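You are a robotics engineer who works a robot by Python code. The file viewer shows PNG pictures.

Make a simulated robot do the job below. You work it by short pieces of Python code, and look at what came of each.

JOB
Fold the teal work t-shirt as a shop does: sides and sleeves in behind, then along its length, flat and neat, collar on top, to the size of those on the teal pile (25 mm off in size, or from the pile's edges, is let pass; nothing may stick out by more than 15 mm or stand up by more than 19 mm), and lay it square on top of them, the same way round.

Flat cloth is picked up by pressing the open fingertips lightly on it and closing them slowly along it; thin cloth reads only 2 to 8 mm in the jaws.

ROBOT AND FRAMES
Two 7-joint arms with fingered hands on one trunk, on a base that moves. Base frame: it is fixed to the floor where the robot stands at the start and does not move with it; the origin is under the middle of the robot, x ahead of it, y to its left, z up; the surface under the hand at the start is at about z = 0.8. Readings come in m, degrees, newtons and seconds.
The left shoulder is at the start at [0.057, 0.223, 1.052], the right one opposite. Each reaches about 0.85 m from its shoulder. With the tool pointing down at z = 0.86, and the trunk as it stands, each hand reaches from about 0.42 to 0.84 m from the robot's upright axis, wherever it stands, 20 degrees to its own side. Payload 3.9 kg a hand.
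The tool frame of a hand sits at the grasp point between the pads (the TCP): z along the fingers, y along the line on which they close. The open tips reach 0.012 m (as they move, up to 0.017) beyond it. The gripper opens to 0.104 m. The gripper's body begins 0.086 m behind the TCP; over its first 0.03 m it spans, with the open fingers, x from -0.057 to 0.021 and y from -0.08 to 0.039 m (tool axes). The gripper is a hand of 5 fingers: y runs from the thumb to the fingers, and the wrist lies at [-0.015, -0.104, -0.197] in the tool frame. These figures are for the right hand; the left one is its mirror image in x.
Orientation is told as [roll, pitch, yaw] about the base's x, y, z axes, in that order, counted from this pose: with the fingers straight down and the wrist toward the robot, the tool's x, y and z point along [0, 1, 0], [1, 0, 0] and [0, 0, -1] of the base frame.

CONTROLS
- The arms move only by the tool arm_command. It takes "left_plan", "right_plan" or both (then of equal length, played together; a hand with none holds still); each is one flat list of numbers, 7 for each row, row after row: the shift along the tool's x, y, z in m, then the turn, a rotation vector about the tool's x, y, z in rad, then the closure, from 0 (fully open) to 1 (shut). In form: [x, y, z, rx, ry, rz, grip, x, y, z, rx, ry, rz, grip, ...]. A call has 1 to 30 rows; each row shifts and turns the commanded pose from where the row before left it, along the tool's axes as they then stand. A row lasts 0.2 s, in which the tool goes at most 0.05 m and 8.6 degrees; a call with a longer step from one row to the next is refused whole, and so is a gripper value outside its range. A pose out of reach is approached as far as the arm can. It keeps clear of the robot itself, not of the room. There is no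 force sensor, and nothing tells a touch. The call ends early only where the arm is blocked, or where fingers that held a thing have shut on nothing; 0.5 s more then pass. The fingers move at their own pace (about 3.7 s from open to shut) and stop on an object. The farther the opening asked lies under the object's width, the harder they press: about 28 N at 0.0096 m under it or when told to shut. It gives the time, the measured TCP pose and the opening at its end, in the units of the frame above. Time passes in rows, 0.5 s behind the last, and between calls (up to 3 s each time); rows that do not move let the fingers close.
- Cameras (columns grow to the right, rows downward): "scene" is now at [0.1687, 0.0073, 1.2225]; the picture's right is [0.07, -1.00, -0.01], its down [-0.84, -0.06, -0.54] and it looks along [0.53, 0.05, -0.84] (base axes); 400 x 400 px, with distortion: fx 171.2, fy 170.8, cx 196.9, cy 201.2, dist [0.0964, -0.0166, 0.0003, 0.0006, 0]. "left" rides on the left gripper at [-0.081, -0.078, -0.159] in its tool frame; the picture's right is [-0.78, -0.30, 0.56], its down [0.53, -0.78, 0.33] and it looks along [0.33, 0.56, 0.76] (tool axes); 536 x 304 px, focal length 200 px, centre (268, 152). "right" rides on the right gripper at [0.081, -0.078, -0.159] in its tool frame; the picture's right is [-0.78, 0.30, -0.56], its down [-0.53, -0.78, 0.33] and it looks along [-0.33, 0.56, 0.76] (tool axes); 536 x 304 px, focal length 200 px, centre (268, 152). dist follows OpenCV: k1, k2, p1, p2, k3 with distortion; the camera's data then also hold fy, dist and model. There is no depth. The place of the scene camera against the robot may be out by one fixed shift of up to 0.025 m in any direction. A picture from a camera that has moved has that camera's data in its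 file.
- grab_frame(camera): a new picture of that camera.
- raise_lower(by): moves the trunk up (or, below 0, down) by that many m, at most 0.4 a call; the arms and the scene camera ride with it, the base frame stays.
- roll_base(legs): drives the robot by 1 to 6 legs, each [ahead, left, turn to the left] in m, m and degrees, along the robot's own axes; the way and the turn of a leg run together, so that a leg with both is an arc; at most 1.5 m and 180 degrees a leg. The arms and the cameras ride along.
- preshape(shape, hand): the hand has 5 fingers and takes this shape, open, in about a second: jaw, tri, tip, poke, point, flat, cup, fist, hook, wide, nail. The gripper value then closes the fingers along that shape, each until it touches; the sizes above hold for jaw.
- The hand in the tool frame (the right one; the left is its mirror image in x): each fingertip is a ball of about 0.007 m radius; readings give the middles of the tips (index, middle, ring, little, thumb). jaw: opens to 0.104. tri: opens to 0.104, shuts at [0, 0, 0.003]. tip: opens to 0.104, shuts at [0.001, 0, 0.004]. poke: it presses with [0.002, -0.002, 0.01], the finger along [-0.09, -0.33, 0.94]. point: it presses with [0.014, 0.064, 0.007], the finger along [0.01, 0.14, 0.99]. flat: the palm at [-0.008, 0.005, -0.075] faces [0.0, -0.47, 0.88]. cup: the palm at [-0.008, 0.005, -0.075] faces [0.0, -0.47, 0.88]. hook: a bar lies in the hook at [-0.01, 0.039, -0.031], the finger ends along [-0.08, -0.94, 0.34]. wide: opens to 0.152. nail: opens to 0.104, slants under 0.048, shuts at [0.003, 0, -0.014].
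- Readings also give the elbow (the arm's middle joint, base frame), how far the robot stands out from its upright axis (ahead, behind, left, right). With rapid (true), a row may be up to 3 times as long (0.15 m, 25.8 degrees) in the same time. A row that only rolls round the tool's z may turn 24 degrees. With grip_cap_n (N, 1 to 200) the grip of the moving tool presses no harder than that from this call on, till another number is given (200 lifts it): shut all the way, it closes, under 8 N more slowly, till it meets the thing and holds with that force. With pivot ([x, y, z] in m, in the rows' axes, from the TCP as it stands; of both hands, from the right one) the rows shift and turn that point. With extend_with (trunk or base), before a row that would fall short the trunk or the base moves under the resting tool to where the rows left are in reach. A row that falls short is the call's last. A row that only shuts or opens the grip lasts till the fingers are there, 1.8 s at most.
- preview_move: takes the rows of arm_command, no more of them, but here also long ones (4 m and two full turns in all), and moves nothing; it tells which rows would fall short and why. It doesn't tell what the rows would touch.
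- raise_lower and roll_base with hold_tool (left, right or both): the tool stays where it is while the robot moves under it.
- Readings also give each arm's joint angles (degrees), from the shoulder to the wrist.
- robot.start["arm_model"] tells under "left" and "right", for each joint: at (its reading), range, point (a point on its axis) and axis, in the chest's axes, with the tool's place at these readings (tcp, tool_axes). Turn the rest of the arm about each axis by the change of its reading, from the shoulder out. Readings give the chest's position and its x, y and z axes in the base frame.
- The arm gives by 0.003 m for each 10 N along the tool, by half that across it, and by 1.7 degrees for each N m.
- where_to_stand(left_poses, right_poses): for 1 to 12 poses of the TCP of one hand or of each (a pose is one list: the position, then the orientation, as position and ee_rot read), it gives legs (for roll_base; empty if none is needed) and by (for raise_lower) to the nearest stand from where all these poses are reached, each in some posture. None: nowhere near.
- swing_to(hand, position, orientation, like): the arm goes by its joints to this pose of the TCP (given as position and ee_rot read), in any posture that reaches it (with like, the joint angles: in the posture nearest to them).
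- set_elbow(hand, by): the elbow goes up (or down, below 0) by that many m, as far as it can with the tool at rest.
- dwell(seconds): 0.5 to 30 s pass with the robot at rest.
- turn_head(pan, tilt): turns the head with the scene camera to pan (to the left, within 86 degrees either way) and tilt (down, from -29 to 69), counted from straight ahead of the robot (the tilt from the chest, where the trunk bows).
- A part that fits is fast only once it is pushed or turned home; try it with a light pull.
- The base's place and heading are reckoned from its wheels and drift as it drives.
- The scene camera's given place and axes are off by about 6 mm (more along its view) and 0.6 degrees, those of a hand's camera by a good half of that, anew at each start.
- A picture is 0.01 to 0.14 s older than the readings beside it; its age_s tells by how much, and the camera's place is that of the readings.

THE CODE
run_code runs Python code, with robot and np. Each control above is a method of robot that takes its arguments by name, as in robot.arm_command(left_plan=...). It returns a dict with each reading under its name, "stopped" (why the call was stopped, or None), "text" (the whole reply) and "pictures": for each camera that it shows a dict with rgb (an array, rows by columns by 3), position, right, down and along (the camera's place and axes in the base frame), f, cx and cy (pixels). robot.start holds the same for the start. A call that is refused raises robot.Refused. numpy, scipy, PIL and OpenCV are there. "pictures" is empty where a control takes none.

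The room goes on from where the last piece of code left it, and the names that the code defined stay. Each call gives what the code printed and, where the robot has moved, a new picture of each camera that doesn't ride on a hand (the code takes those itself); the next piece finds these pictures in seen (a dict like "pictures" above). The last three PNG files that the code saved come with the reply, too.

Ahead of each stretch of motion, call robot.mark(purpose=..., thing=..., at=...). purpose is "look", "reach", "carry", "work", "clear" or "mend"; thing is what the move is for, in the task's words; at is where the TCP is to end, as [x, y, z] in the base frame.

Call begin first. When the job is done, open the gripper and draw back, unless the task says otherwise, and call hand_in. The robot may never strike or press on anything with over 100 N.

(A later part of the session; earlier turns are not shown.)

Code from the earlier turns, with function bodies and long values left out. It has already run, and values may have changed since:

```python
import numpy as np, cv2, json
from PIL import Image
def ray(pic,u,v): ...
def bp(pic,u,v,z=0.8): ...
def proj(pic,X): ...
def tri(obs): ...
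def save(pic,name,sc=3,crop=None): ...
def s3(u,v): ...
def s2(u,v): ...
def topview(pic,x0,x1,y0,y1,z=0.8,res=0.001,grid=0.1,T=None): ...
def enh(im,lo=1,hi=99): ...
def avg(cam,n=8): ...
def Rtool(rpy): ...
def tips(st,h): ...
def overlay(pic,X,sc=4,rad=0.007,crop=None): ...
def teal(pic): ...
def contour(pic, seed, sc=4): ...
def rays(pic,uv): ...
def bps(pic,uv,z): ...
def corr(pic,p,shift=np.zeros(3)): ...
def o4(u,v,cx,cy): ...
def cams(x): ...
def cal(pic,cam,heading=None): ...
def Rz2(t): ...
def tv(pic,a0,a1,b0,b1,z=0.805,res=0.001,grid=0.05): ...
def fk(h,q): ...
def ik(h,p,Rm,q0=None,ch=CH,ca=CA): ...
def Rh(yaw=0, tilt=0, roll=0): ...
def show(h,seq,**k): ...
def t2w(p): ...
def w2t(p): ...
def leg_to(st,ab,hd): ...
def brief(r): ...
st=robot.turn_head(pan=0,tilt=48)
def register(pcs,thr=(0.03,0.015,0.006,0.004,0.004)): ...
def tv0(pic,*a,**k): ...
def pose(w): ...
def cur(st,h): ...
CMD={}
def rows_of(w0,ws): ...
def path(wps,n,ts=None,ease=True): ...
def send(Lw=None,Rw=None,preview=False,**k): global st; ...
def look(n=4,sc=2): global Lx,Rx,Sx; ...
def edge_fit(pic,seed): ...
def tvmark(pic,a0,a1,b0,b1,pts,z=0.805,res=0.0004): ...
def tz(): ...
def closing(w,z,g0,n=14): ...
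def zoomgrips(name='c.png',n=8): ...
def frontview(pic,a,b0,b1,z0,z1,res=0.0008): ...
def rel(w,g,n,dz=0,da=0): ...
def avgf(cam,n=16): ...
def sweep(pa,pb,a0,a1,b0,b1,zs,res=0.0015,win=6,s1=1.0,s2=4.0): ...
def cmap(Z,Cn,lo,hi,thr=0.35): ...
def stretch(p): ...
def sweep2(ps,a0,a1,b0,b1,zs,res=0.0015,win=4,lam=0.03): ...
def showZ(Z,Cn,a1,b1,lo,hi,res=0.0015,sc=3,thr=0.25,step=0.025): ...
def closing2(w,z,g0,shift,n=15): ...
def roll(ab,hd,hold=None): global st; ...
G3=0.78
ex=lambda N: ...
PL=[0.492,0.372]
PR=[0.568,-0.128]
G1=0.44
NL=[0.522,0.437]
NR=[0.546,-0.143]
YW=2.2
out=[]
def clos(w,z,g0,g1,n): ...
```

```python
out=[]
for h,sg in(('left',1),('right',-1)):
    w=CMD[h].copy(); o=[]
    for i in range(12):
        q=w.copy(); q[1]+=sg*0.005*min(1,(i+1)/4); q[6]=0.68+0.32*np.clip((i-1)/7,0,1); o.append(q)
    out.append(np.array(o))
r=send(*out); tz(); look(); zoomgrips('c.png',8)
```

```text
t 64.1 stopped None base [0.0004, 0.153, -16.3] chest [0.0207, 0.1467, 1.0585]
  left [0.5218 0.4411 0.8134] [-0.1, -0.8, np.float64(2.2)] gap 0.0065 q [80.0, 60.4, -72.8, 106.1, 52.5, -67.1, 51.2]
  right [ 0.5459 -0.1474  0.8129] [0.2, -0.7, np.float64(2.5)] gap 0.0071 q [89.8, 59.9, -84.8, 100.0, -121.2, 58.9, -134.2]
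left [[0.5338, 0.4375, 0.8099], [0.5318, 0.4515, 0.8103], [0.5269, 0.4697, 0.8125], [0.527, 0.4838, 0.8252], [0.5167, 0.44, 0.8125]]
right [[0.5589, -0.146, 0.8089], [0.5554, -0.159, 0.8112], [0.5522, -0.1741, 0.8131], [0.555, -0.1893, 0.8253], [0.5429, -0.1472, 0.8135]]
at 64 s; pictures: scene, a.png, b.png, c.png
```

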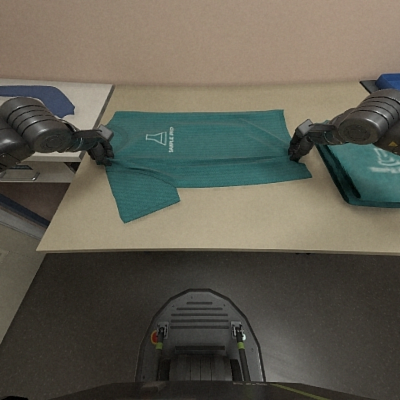

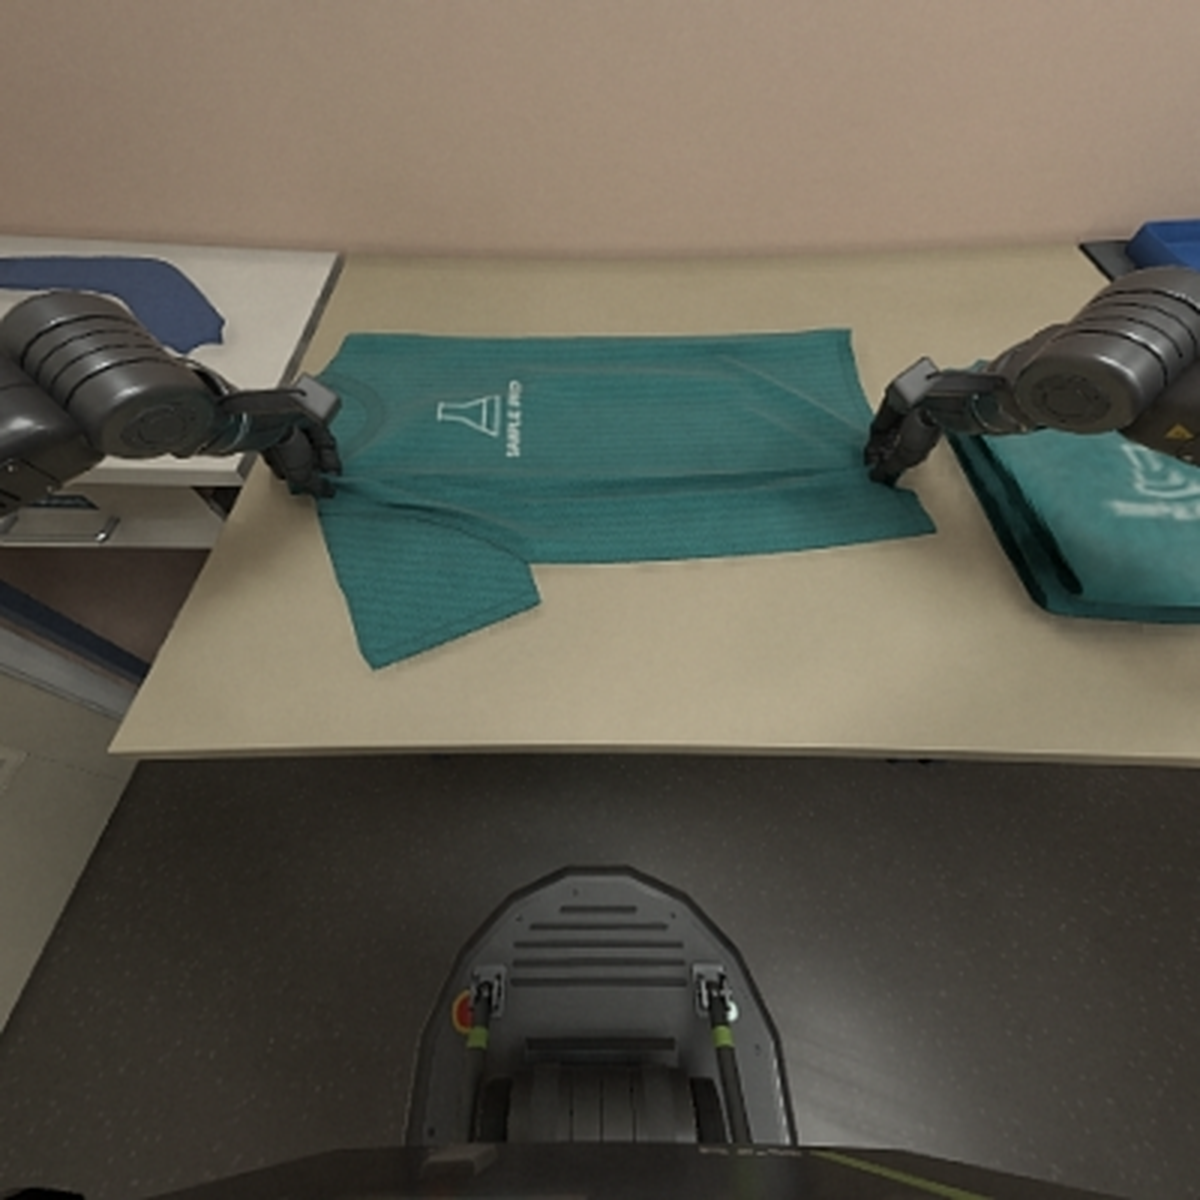

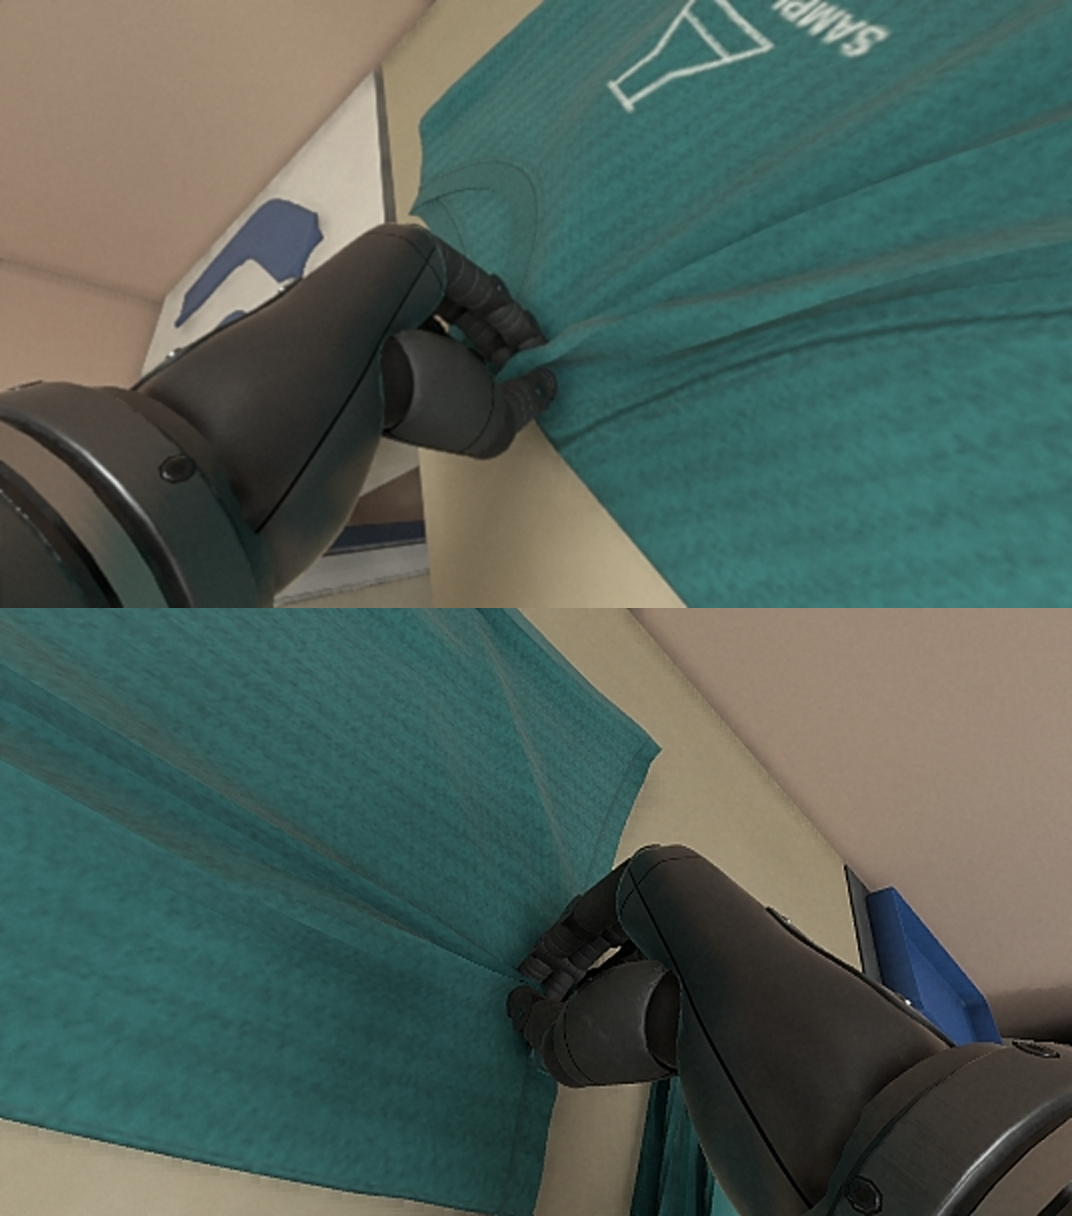

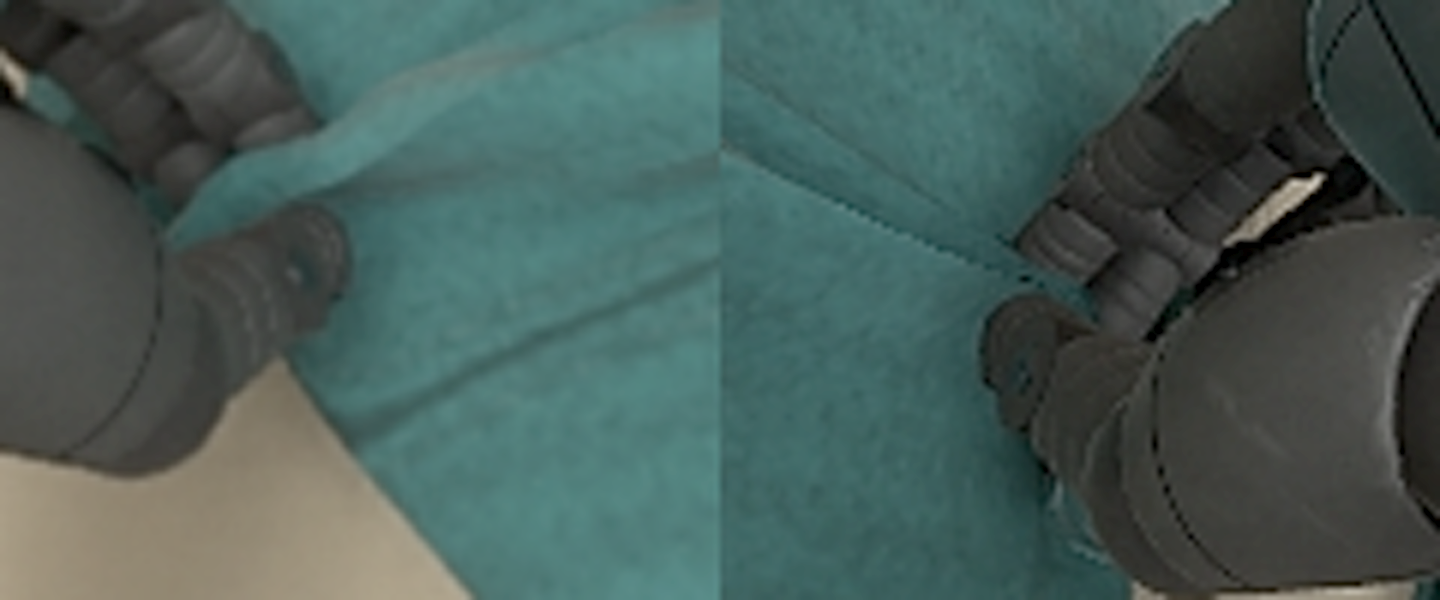

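```python
robot.mark(purpose="work",thing="fold the near side and sleeve of the teal t-shirt in behind",at=t2w([0.75,0.45,1.06]).tolist())
out=[]; W0={h:CMD[h].copy() for h in CMD}
def diag(h,hh,k=0.88,sp=0.0,tilt=0,extra=0):
    w=W0[h]; d=k*hh+extra; sg=1 if h=='left' else -1
    return [w[0]+d,w[1]+d*np.tan(np.radians(YW))*0.3+sg*sp,0.8125+hh,YW,tilt,0,1]
for h in('left','right'):
    out.append(path([CMD[h],diag(h,0.017,0.4,0.001),diag(h,0.125,0.88,0.003,6)],9))
r=send(*out); look(); zoomgrips('c.png',8)
```

```text
t 66.6 stopped None base [0.0004, 0.153, -16.3] chest [0.0224, 0.1464, 1.0588]
  left [0.6318 0.4456 0.9378] [-0.1, -5.9, np.float64(2.2)] gap 0.005 q [94.1, 46.5, -68.1, 81.4, 59.0, -71.4, 35.4]
  right [ 0.6561 -0.1484  0.9379] [0.1, -5.7, np.float64(2.4)] gap 0.0053 q [101.0, 45.2, -78.9, 73.5, -111.9, 63.5, -151.3]
at 67 s; pictures: scene, a.png, b.png, c.png
```

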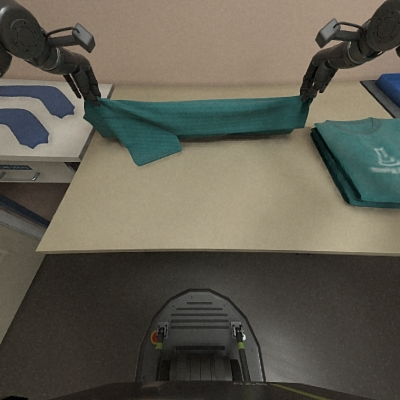

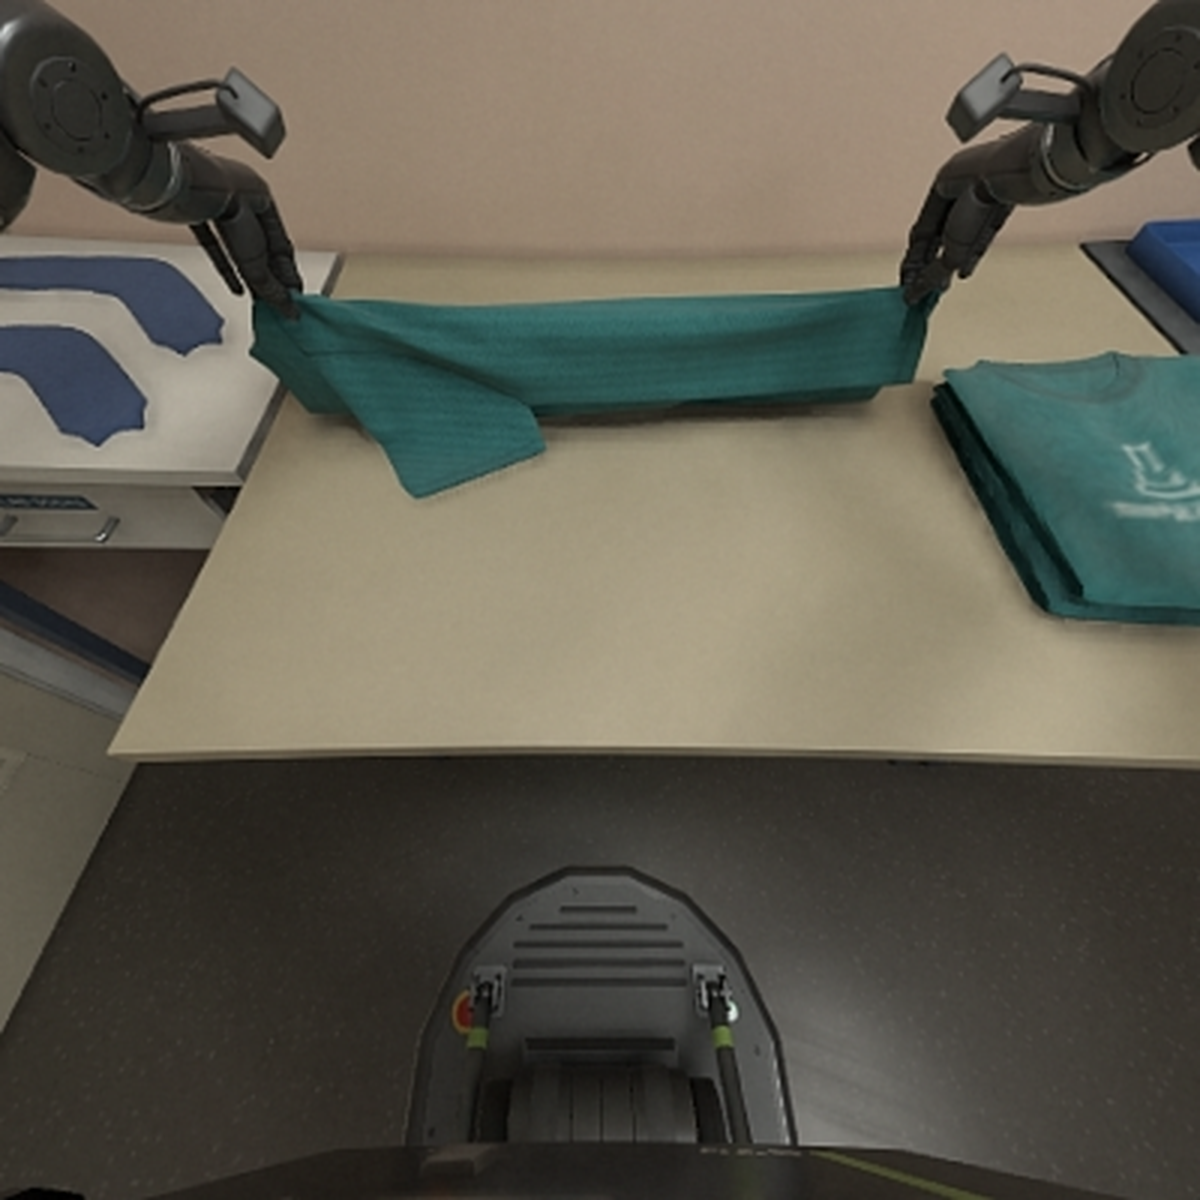

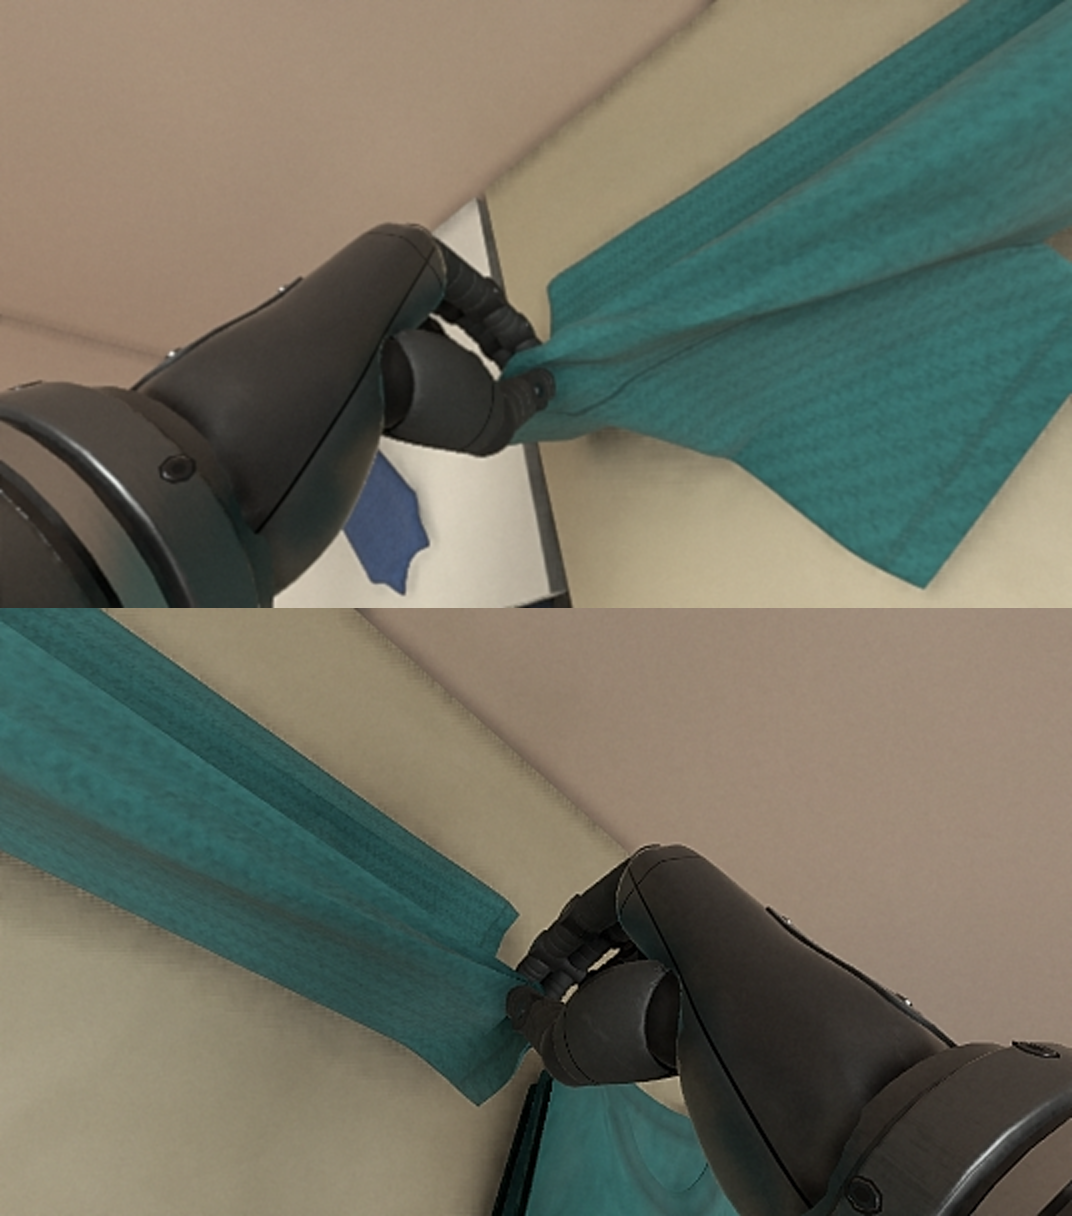

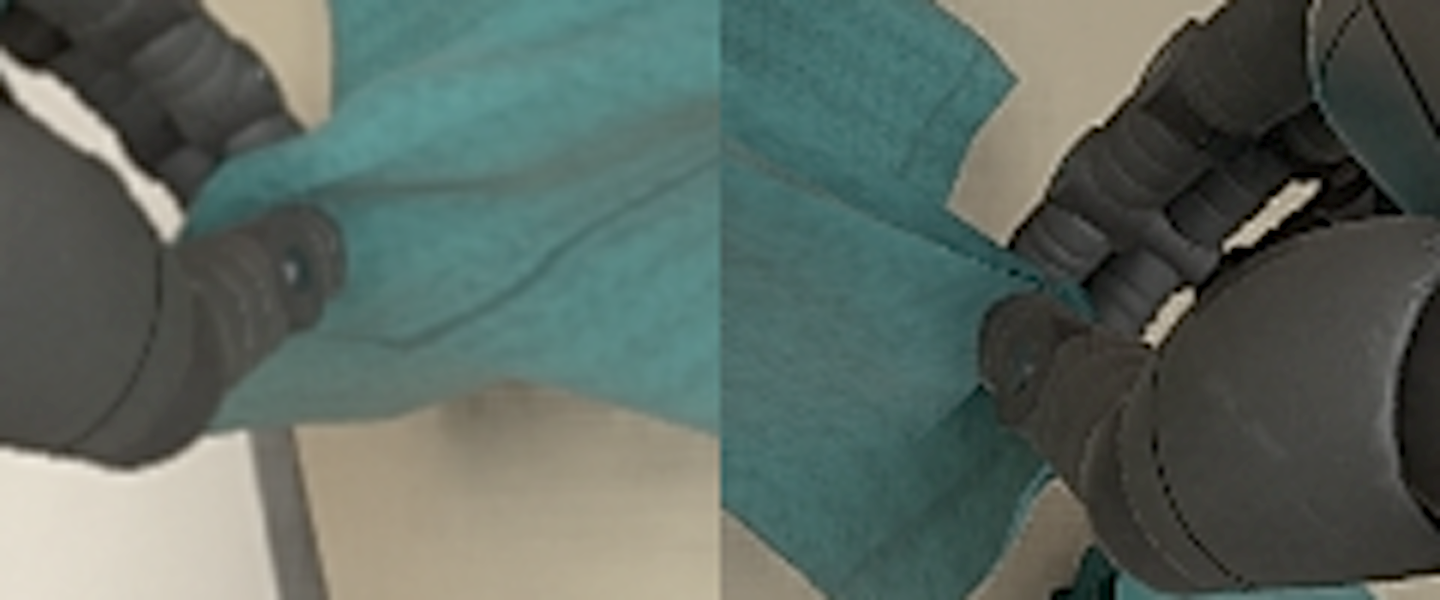

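```python
out=[path([CMD[h],diag(h,0.255,0.92,0.005,22)],9) for h in('left','right')]
r=send(*out,preview=True)
if 'every row is in reach' in r['text']:
    r=send(*out); look(); save(avg('scene',12),'c.png',5,(60,20,340,170))
```

```text
right hand would fall short: row 9 (row 9: joint 7 at its end (1 is at the shoulder); short by 0.009 m and 1.0 degrees; another posture of the arm reaches the last pose; with extend_with the robot looks for a place from which the rows are in reach)
left fingertips at the last pose, as now bent (base frame): [[0.867, 0.21, 1.069], [0.867, 0.223, 1.069], [0.867, 0.241, 1.07], [0.867, 0.256, 1.082], [0.852, 0.215, 1.066]]
right fingertips at the last pose, as now bent (base frame): [[0.723, -0.369, 1.069], [0.715, -0.38, 1.068], [0.707, -0.395, 1.07], [0.701, -0.408, 1.082], [0.707, -0.365, 1.067]]
at 67 s; pictures: scene
```

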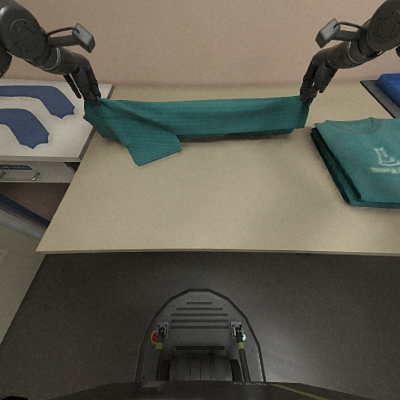

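```python
def pv(Lw,Rw):
    a={h+'_plan':rows_of(CMD[h],ws) for h,ws in(('left',Lw),('right',Rw)) if ws is not None}
    return robot.preview_move(**a)['text'].split('left fingertips')[0].split('right fingertips')[0].strip()
for tl in(30,40,50):
    for ex_,hh in((0,0.255),(0.06,0.255),(0.04,0.34)):
        out=[path([CMD[h],diag(h,hh,0.92*0.255/hh,0.005,tl,ex_)],9) for h in('left','right')]
        print(tl,ex_,hh,pv(*out)[:200])
```

```text
30 0 0.255 every row is in reach
30 0.06 0.255 left hand would fall short: row 9 (row 9: the arm is stretched; short by 0.005 m and 0.0 degrees; the last pose is in reach with the trunk moved by -0.05 m; with extend_with the robot looks for a plac
30 0.04 0.34 left hand would fall short: row 9 (row 9: the arm is stretched; short by 0.013 m and 1.0 degrees; no clear posture reaches the last pose from here; it does with the base 0.1 m ahead and 0.0 to the lef
40 0 0.255 every row is in reach
40 0.06 0.255 right hand would fall short: row 8, 9 (row 8: joint 7 at its end (1 is at the shoulder); short by 0.009 m and 1.0 degrees; the last pose is in reach with the trunk moved by -0.05 m; with extend_with t
40 0.04 0.34 right hand would fall short: row 8, 9 (row 8: joint 7 at its end (1 is at the shoulder); short by 0.01 m and 1.0 degrees; no clear posture reaches the last pose from here; it does with the base 0.1 m 
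50 0 0.255 every row is in reach
50 0.06 0.255 every row is in reach
50 0.04 0.34 every row is in reach
at 67 s; pictures: scene
```

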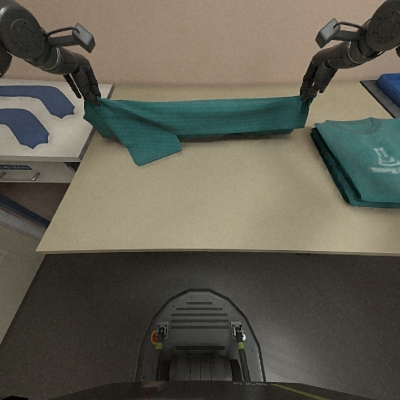

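```python
out=[path([CMD[h],diag(h,0.255,0.92,0.005,32)],9) for h in('left','right')]
r=send(*out); look(); save(avg('scene',12),'c.png',5,(60,20,340,170))
```

```text
t 69.7 stopped None base [0.0004, 0.153, -16.3] chest [0.023, 0.1462, 1.0584]
  left [0.7566 0.4493 1.0688] [-0.2, -32.0, np.float64(2.1)] gap 0.0011 q [101.3, 34.5, -65.1, 58.7, 47.8, -49.2, 29.1]
  right [ 0.7813 -0.1501  1.0674] [-0.2, -31.8, np.float64(2.3)] gap 0.005 q [106.3, 31.6, -74.2, 47.2, -117.9, 41.2, -161.0]
at 71 s; pictures: scene, a.png, b.png, c.png
```

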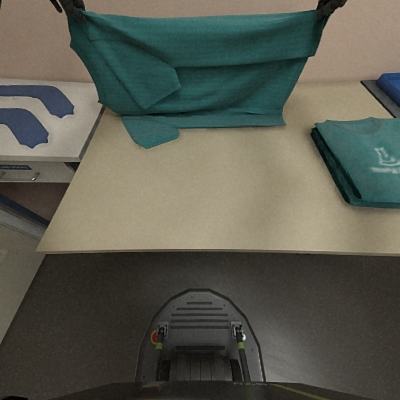

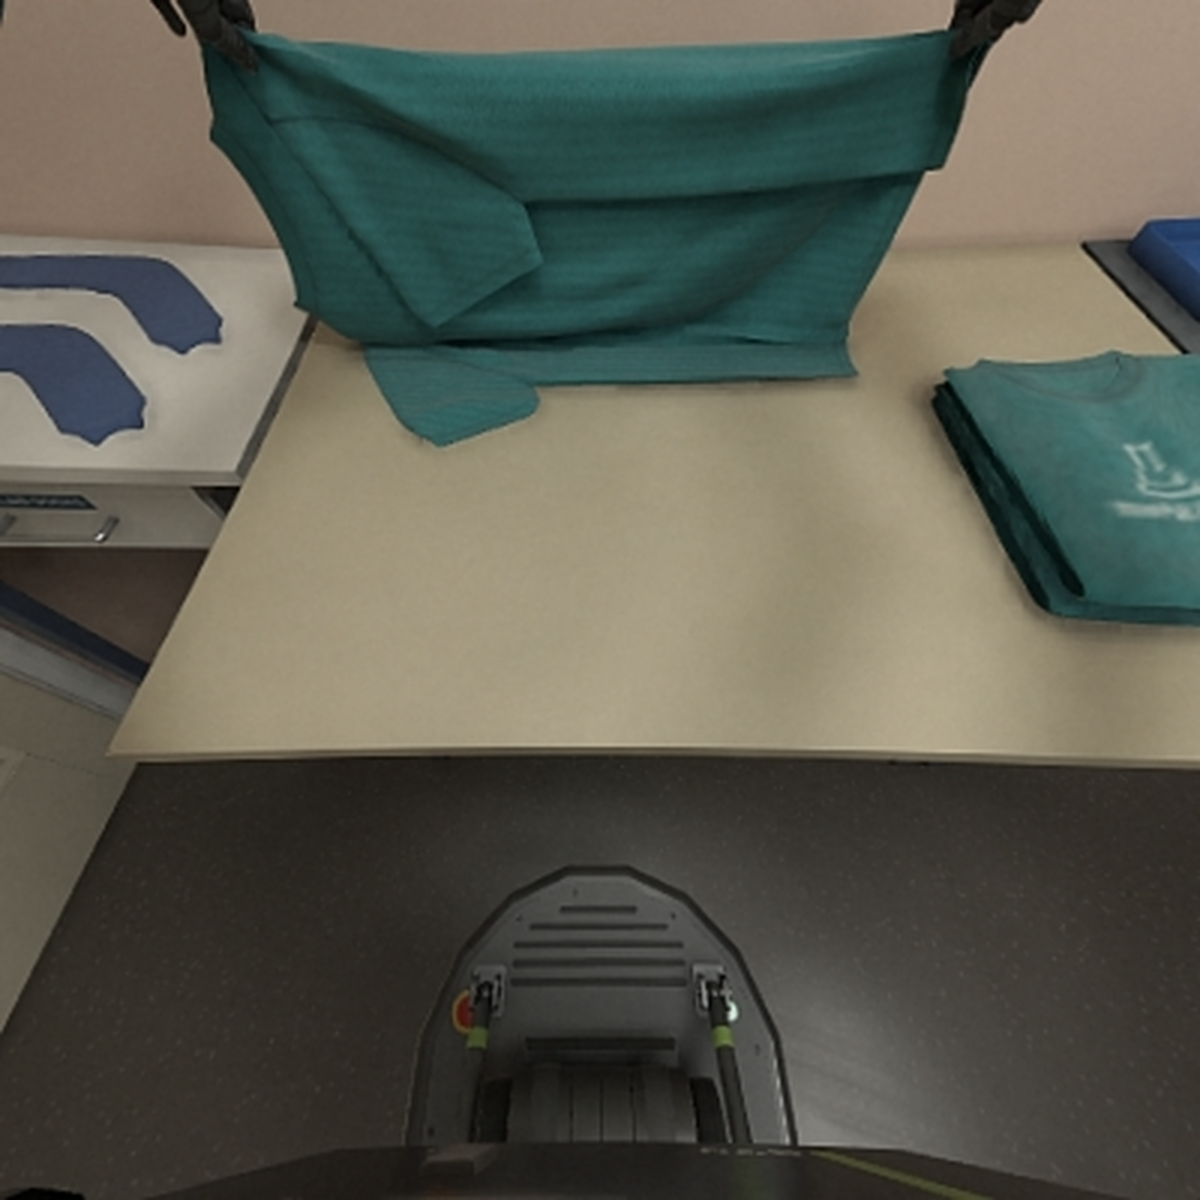

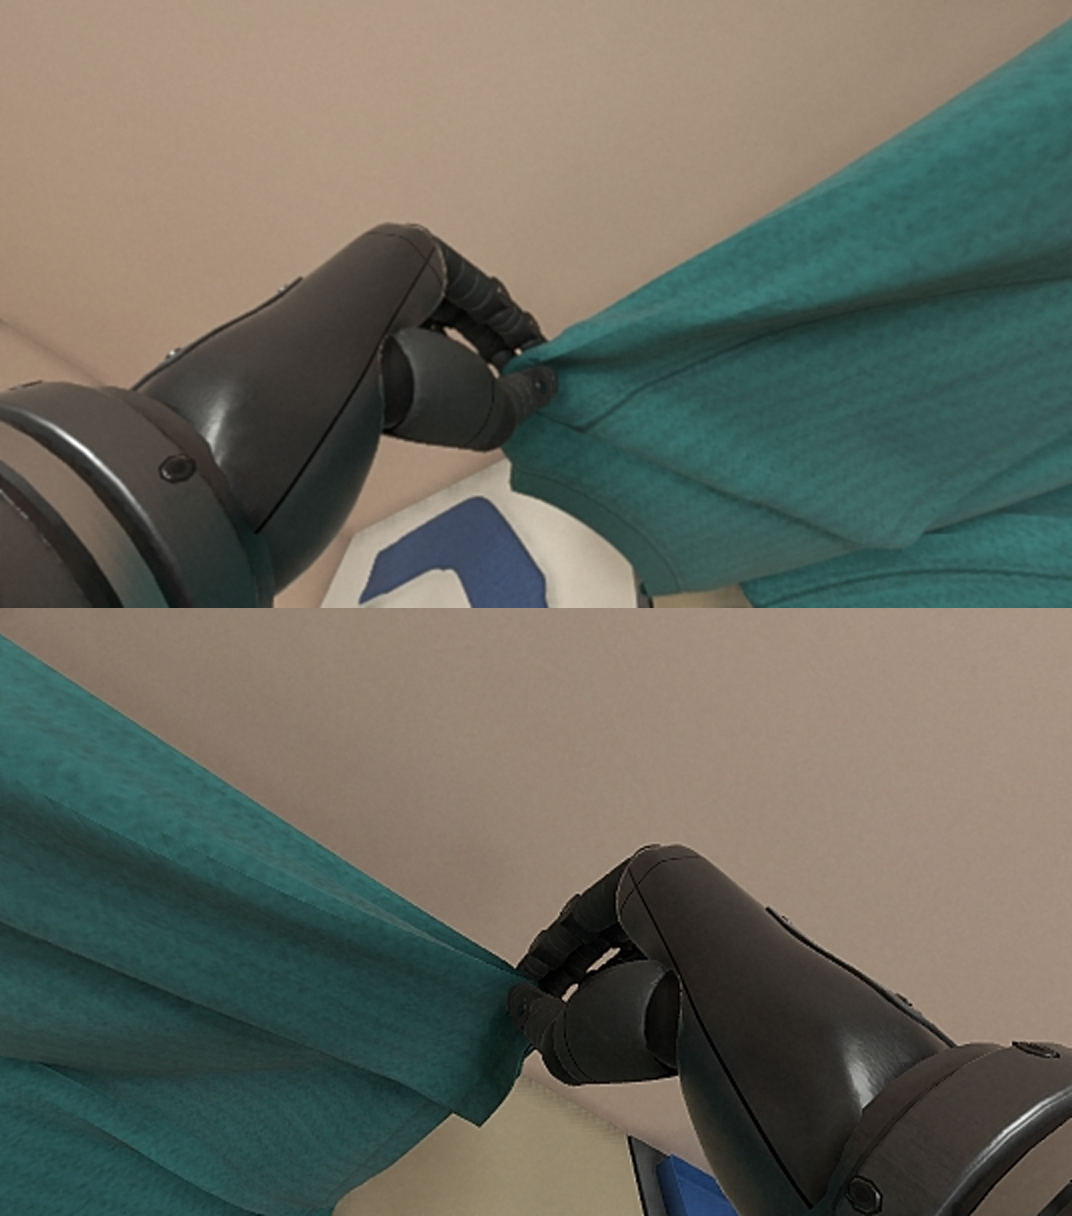

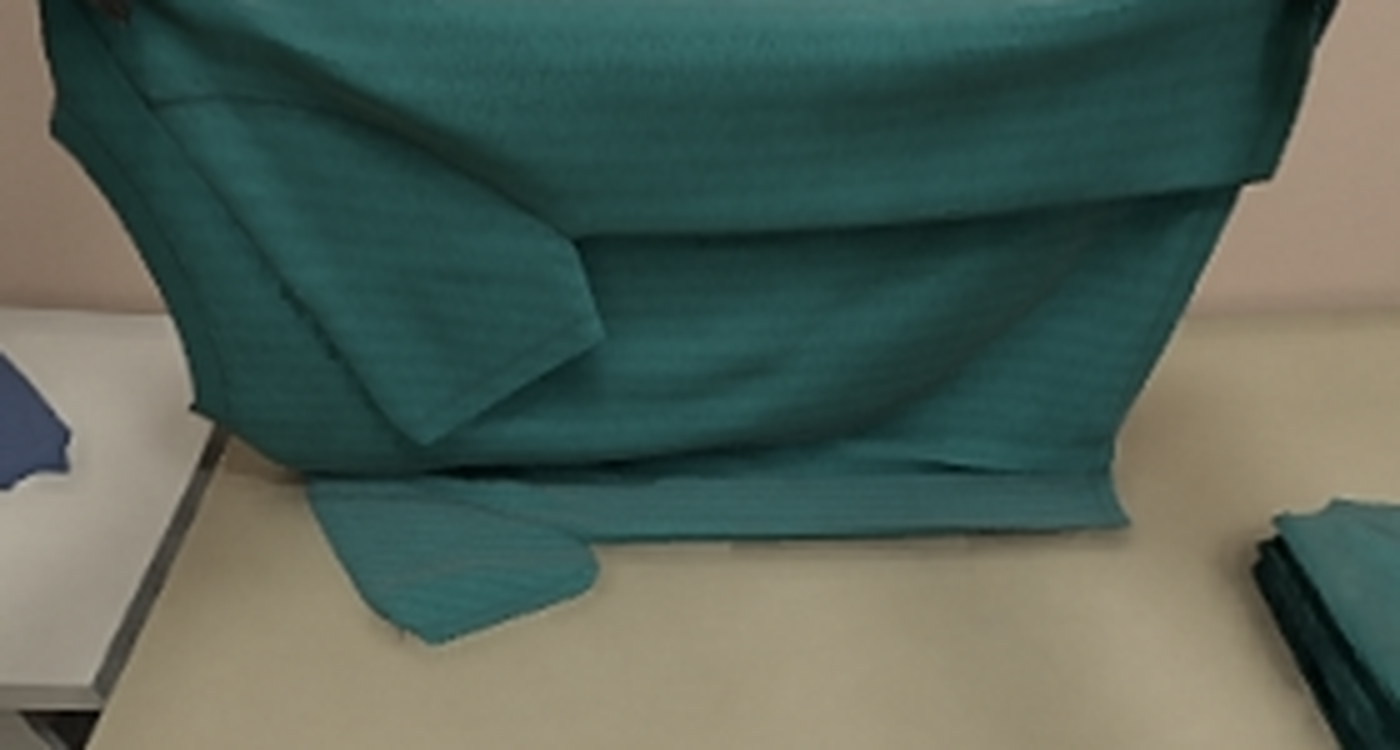

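```python
Sf=avgf('scene',24)
def u8(p,g=0.75): return (255*np.clip(p/200.,0,1)**g).astype('uint8')
q=dict(Sf); q['rgb']=u8(Sf['rgb'])
Image.fromarray(tv(q,0.5,0.9,-0.25,0.55,res=0.00055,z=0.808)).save('a.png')
Image.fromarray(cv2.resize(q['rgb'][105:155,110:200],None,fx=15,fy=15,interpolation=cv2.INTER_CUBIC)).save('b.png')
Image.fromarray(frontview(q,0.76,-0.3,0.6,0.72,1.12,res=0.00065)).save('c.png')
```

```text
at 71 s; pictures: a.png, b.png, c.png
```

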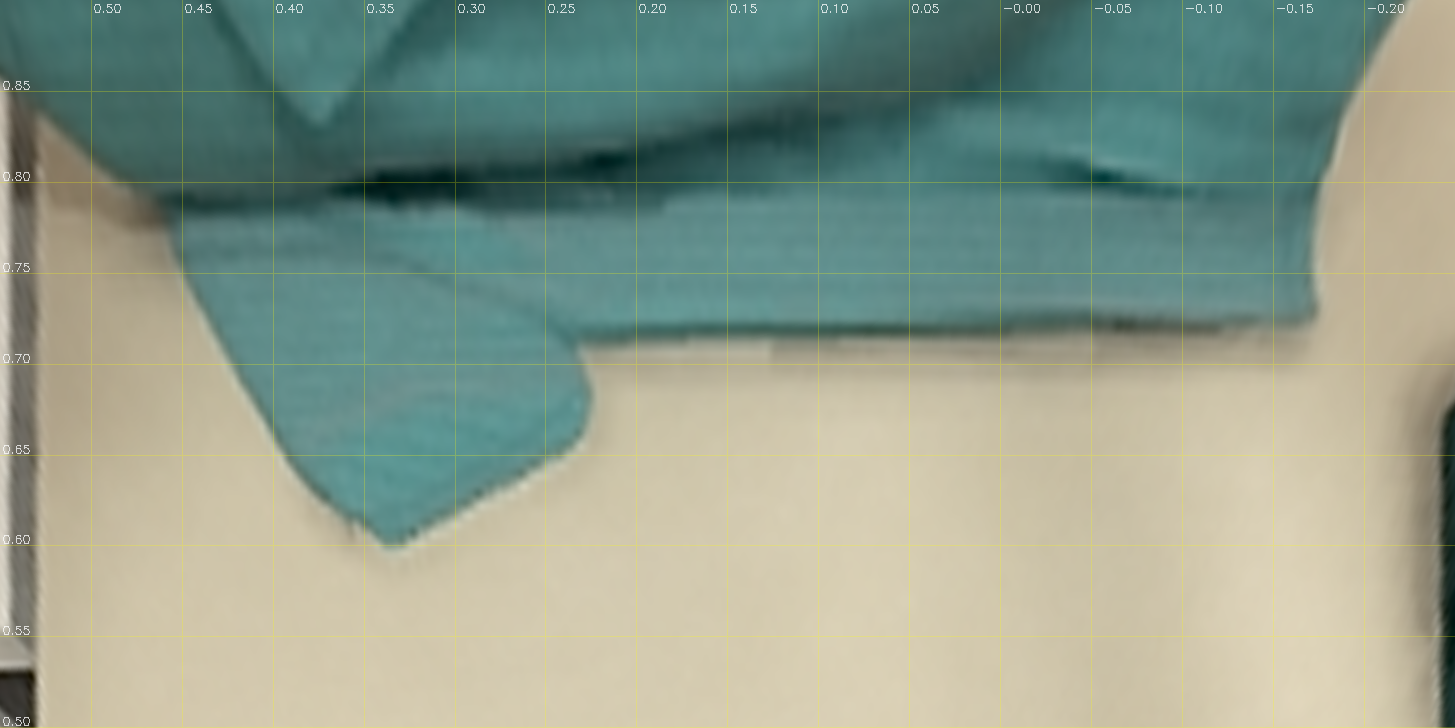

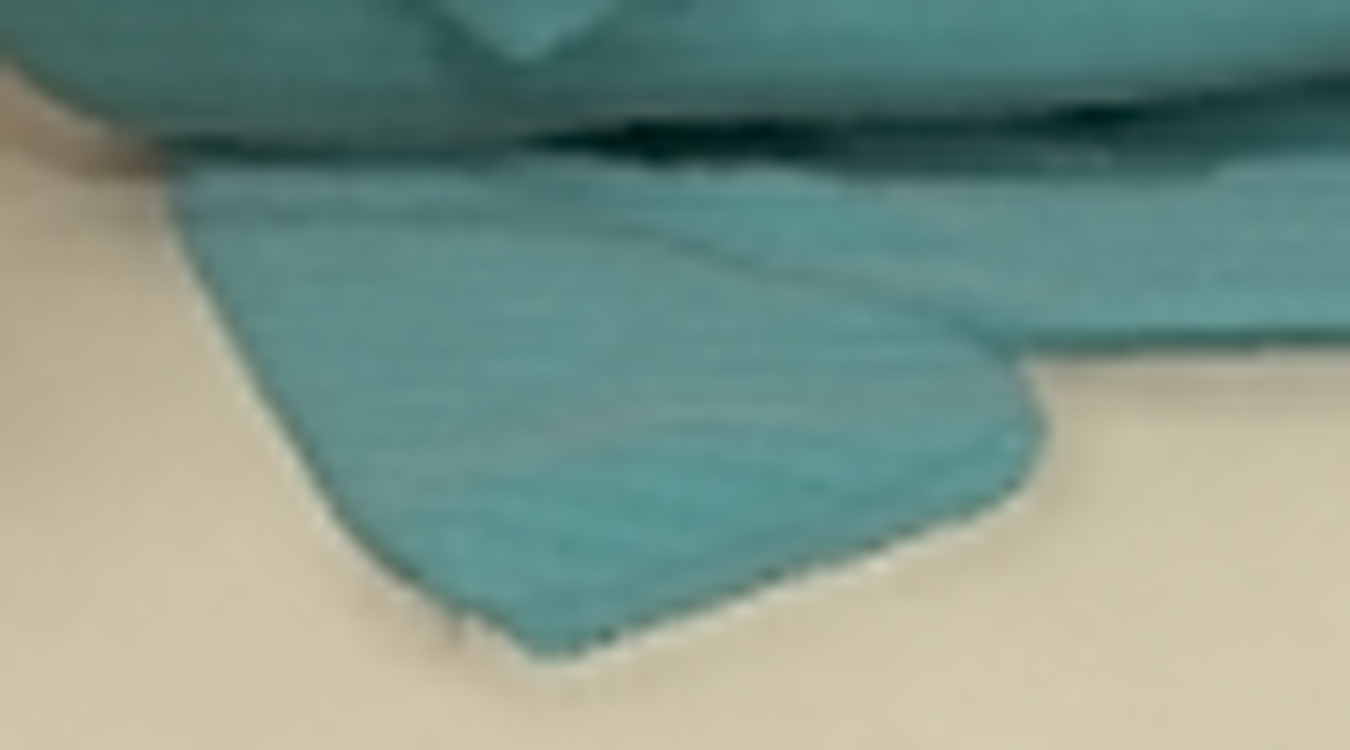

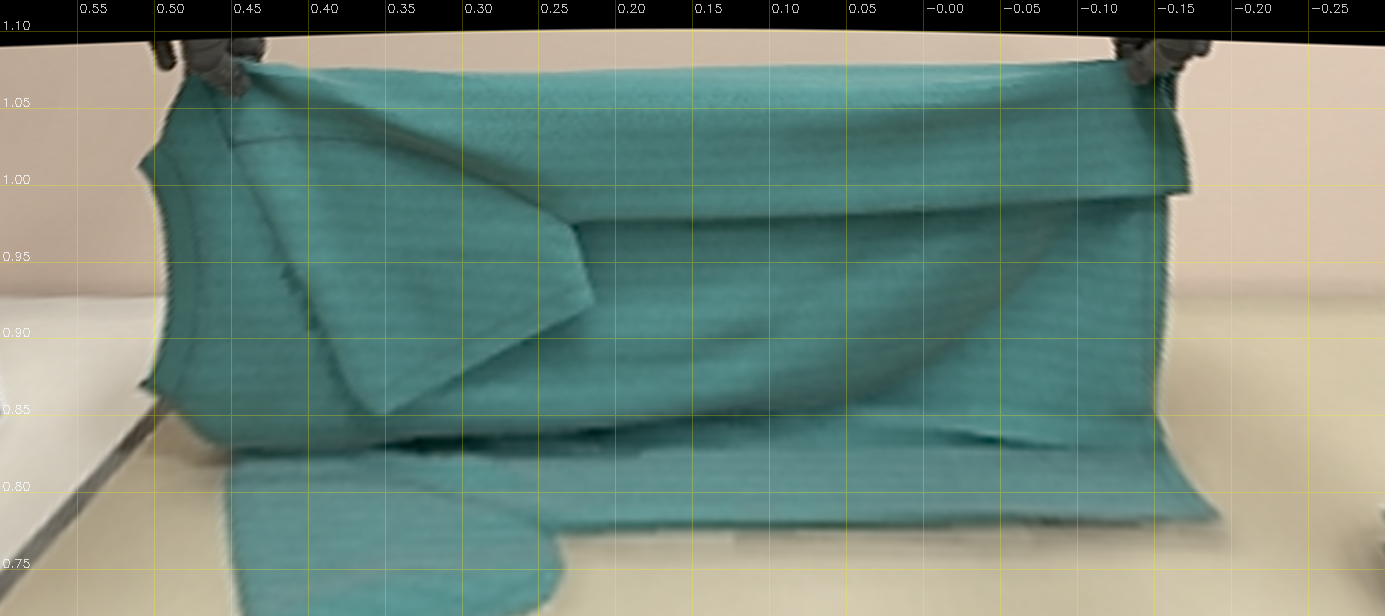

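```python
robot.mark(purpose="work",thing="lay the near fold of the teal t-shirt down over its side and sleeve",at=t2w([0.522,0.447,0.826]).tolist())
old={h:CMD[h].copy() for h in CMD}; m0={h:cur(st,h) for h in CMD}
roll([0.032,0.147],0.3)
for h in old: print(h,(old[h]-m0[h]).round(4))
look(); zoomgrips('c.png',8)
```

```text
t 72.9 stopped None base [0.074, 0.13, -16.0] chest [0.0983, 0.1229, 1.0585]
  left [0.8338 0.4501 1.069 ] [-0.2, -32.1, np.float64(2.2)] gap 0.0011 q [101.3, 34.7, -65.1, 59.0, 47.7, -49.3, 29.3]
  right [ 0.8603 -0.1486  1.0682] [-0.1, -32.1, np.float64(2.5)] gap 0.005 q [106.1, 32.0, -74.3, 47.9, -118.3, 41.0, -160.4]
left [-0.      0.0004 -0.0013  0.136   0.      0.2     0.    ]
right [-7.0e-04 -2.0e-04  1.0e-04 -6.4e-02  2.0e-01  2.0e-01  0.0e+00]
at 75 s; pictures: scene, a.png, b.png, c.png
```

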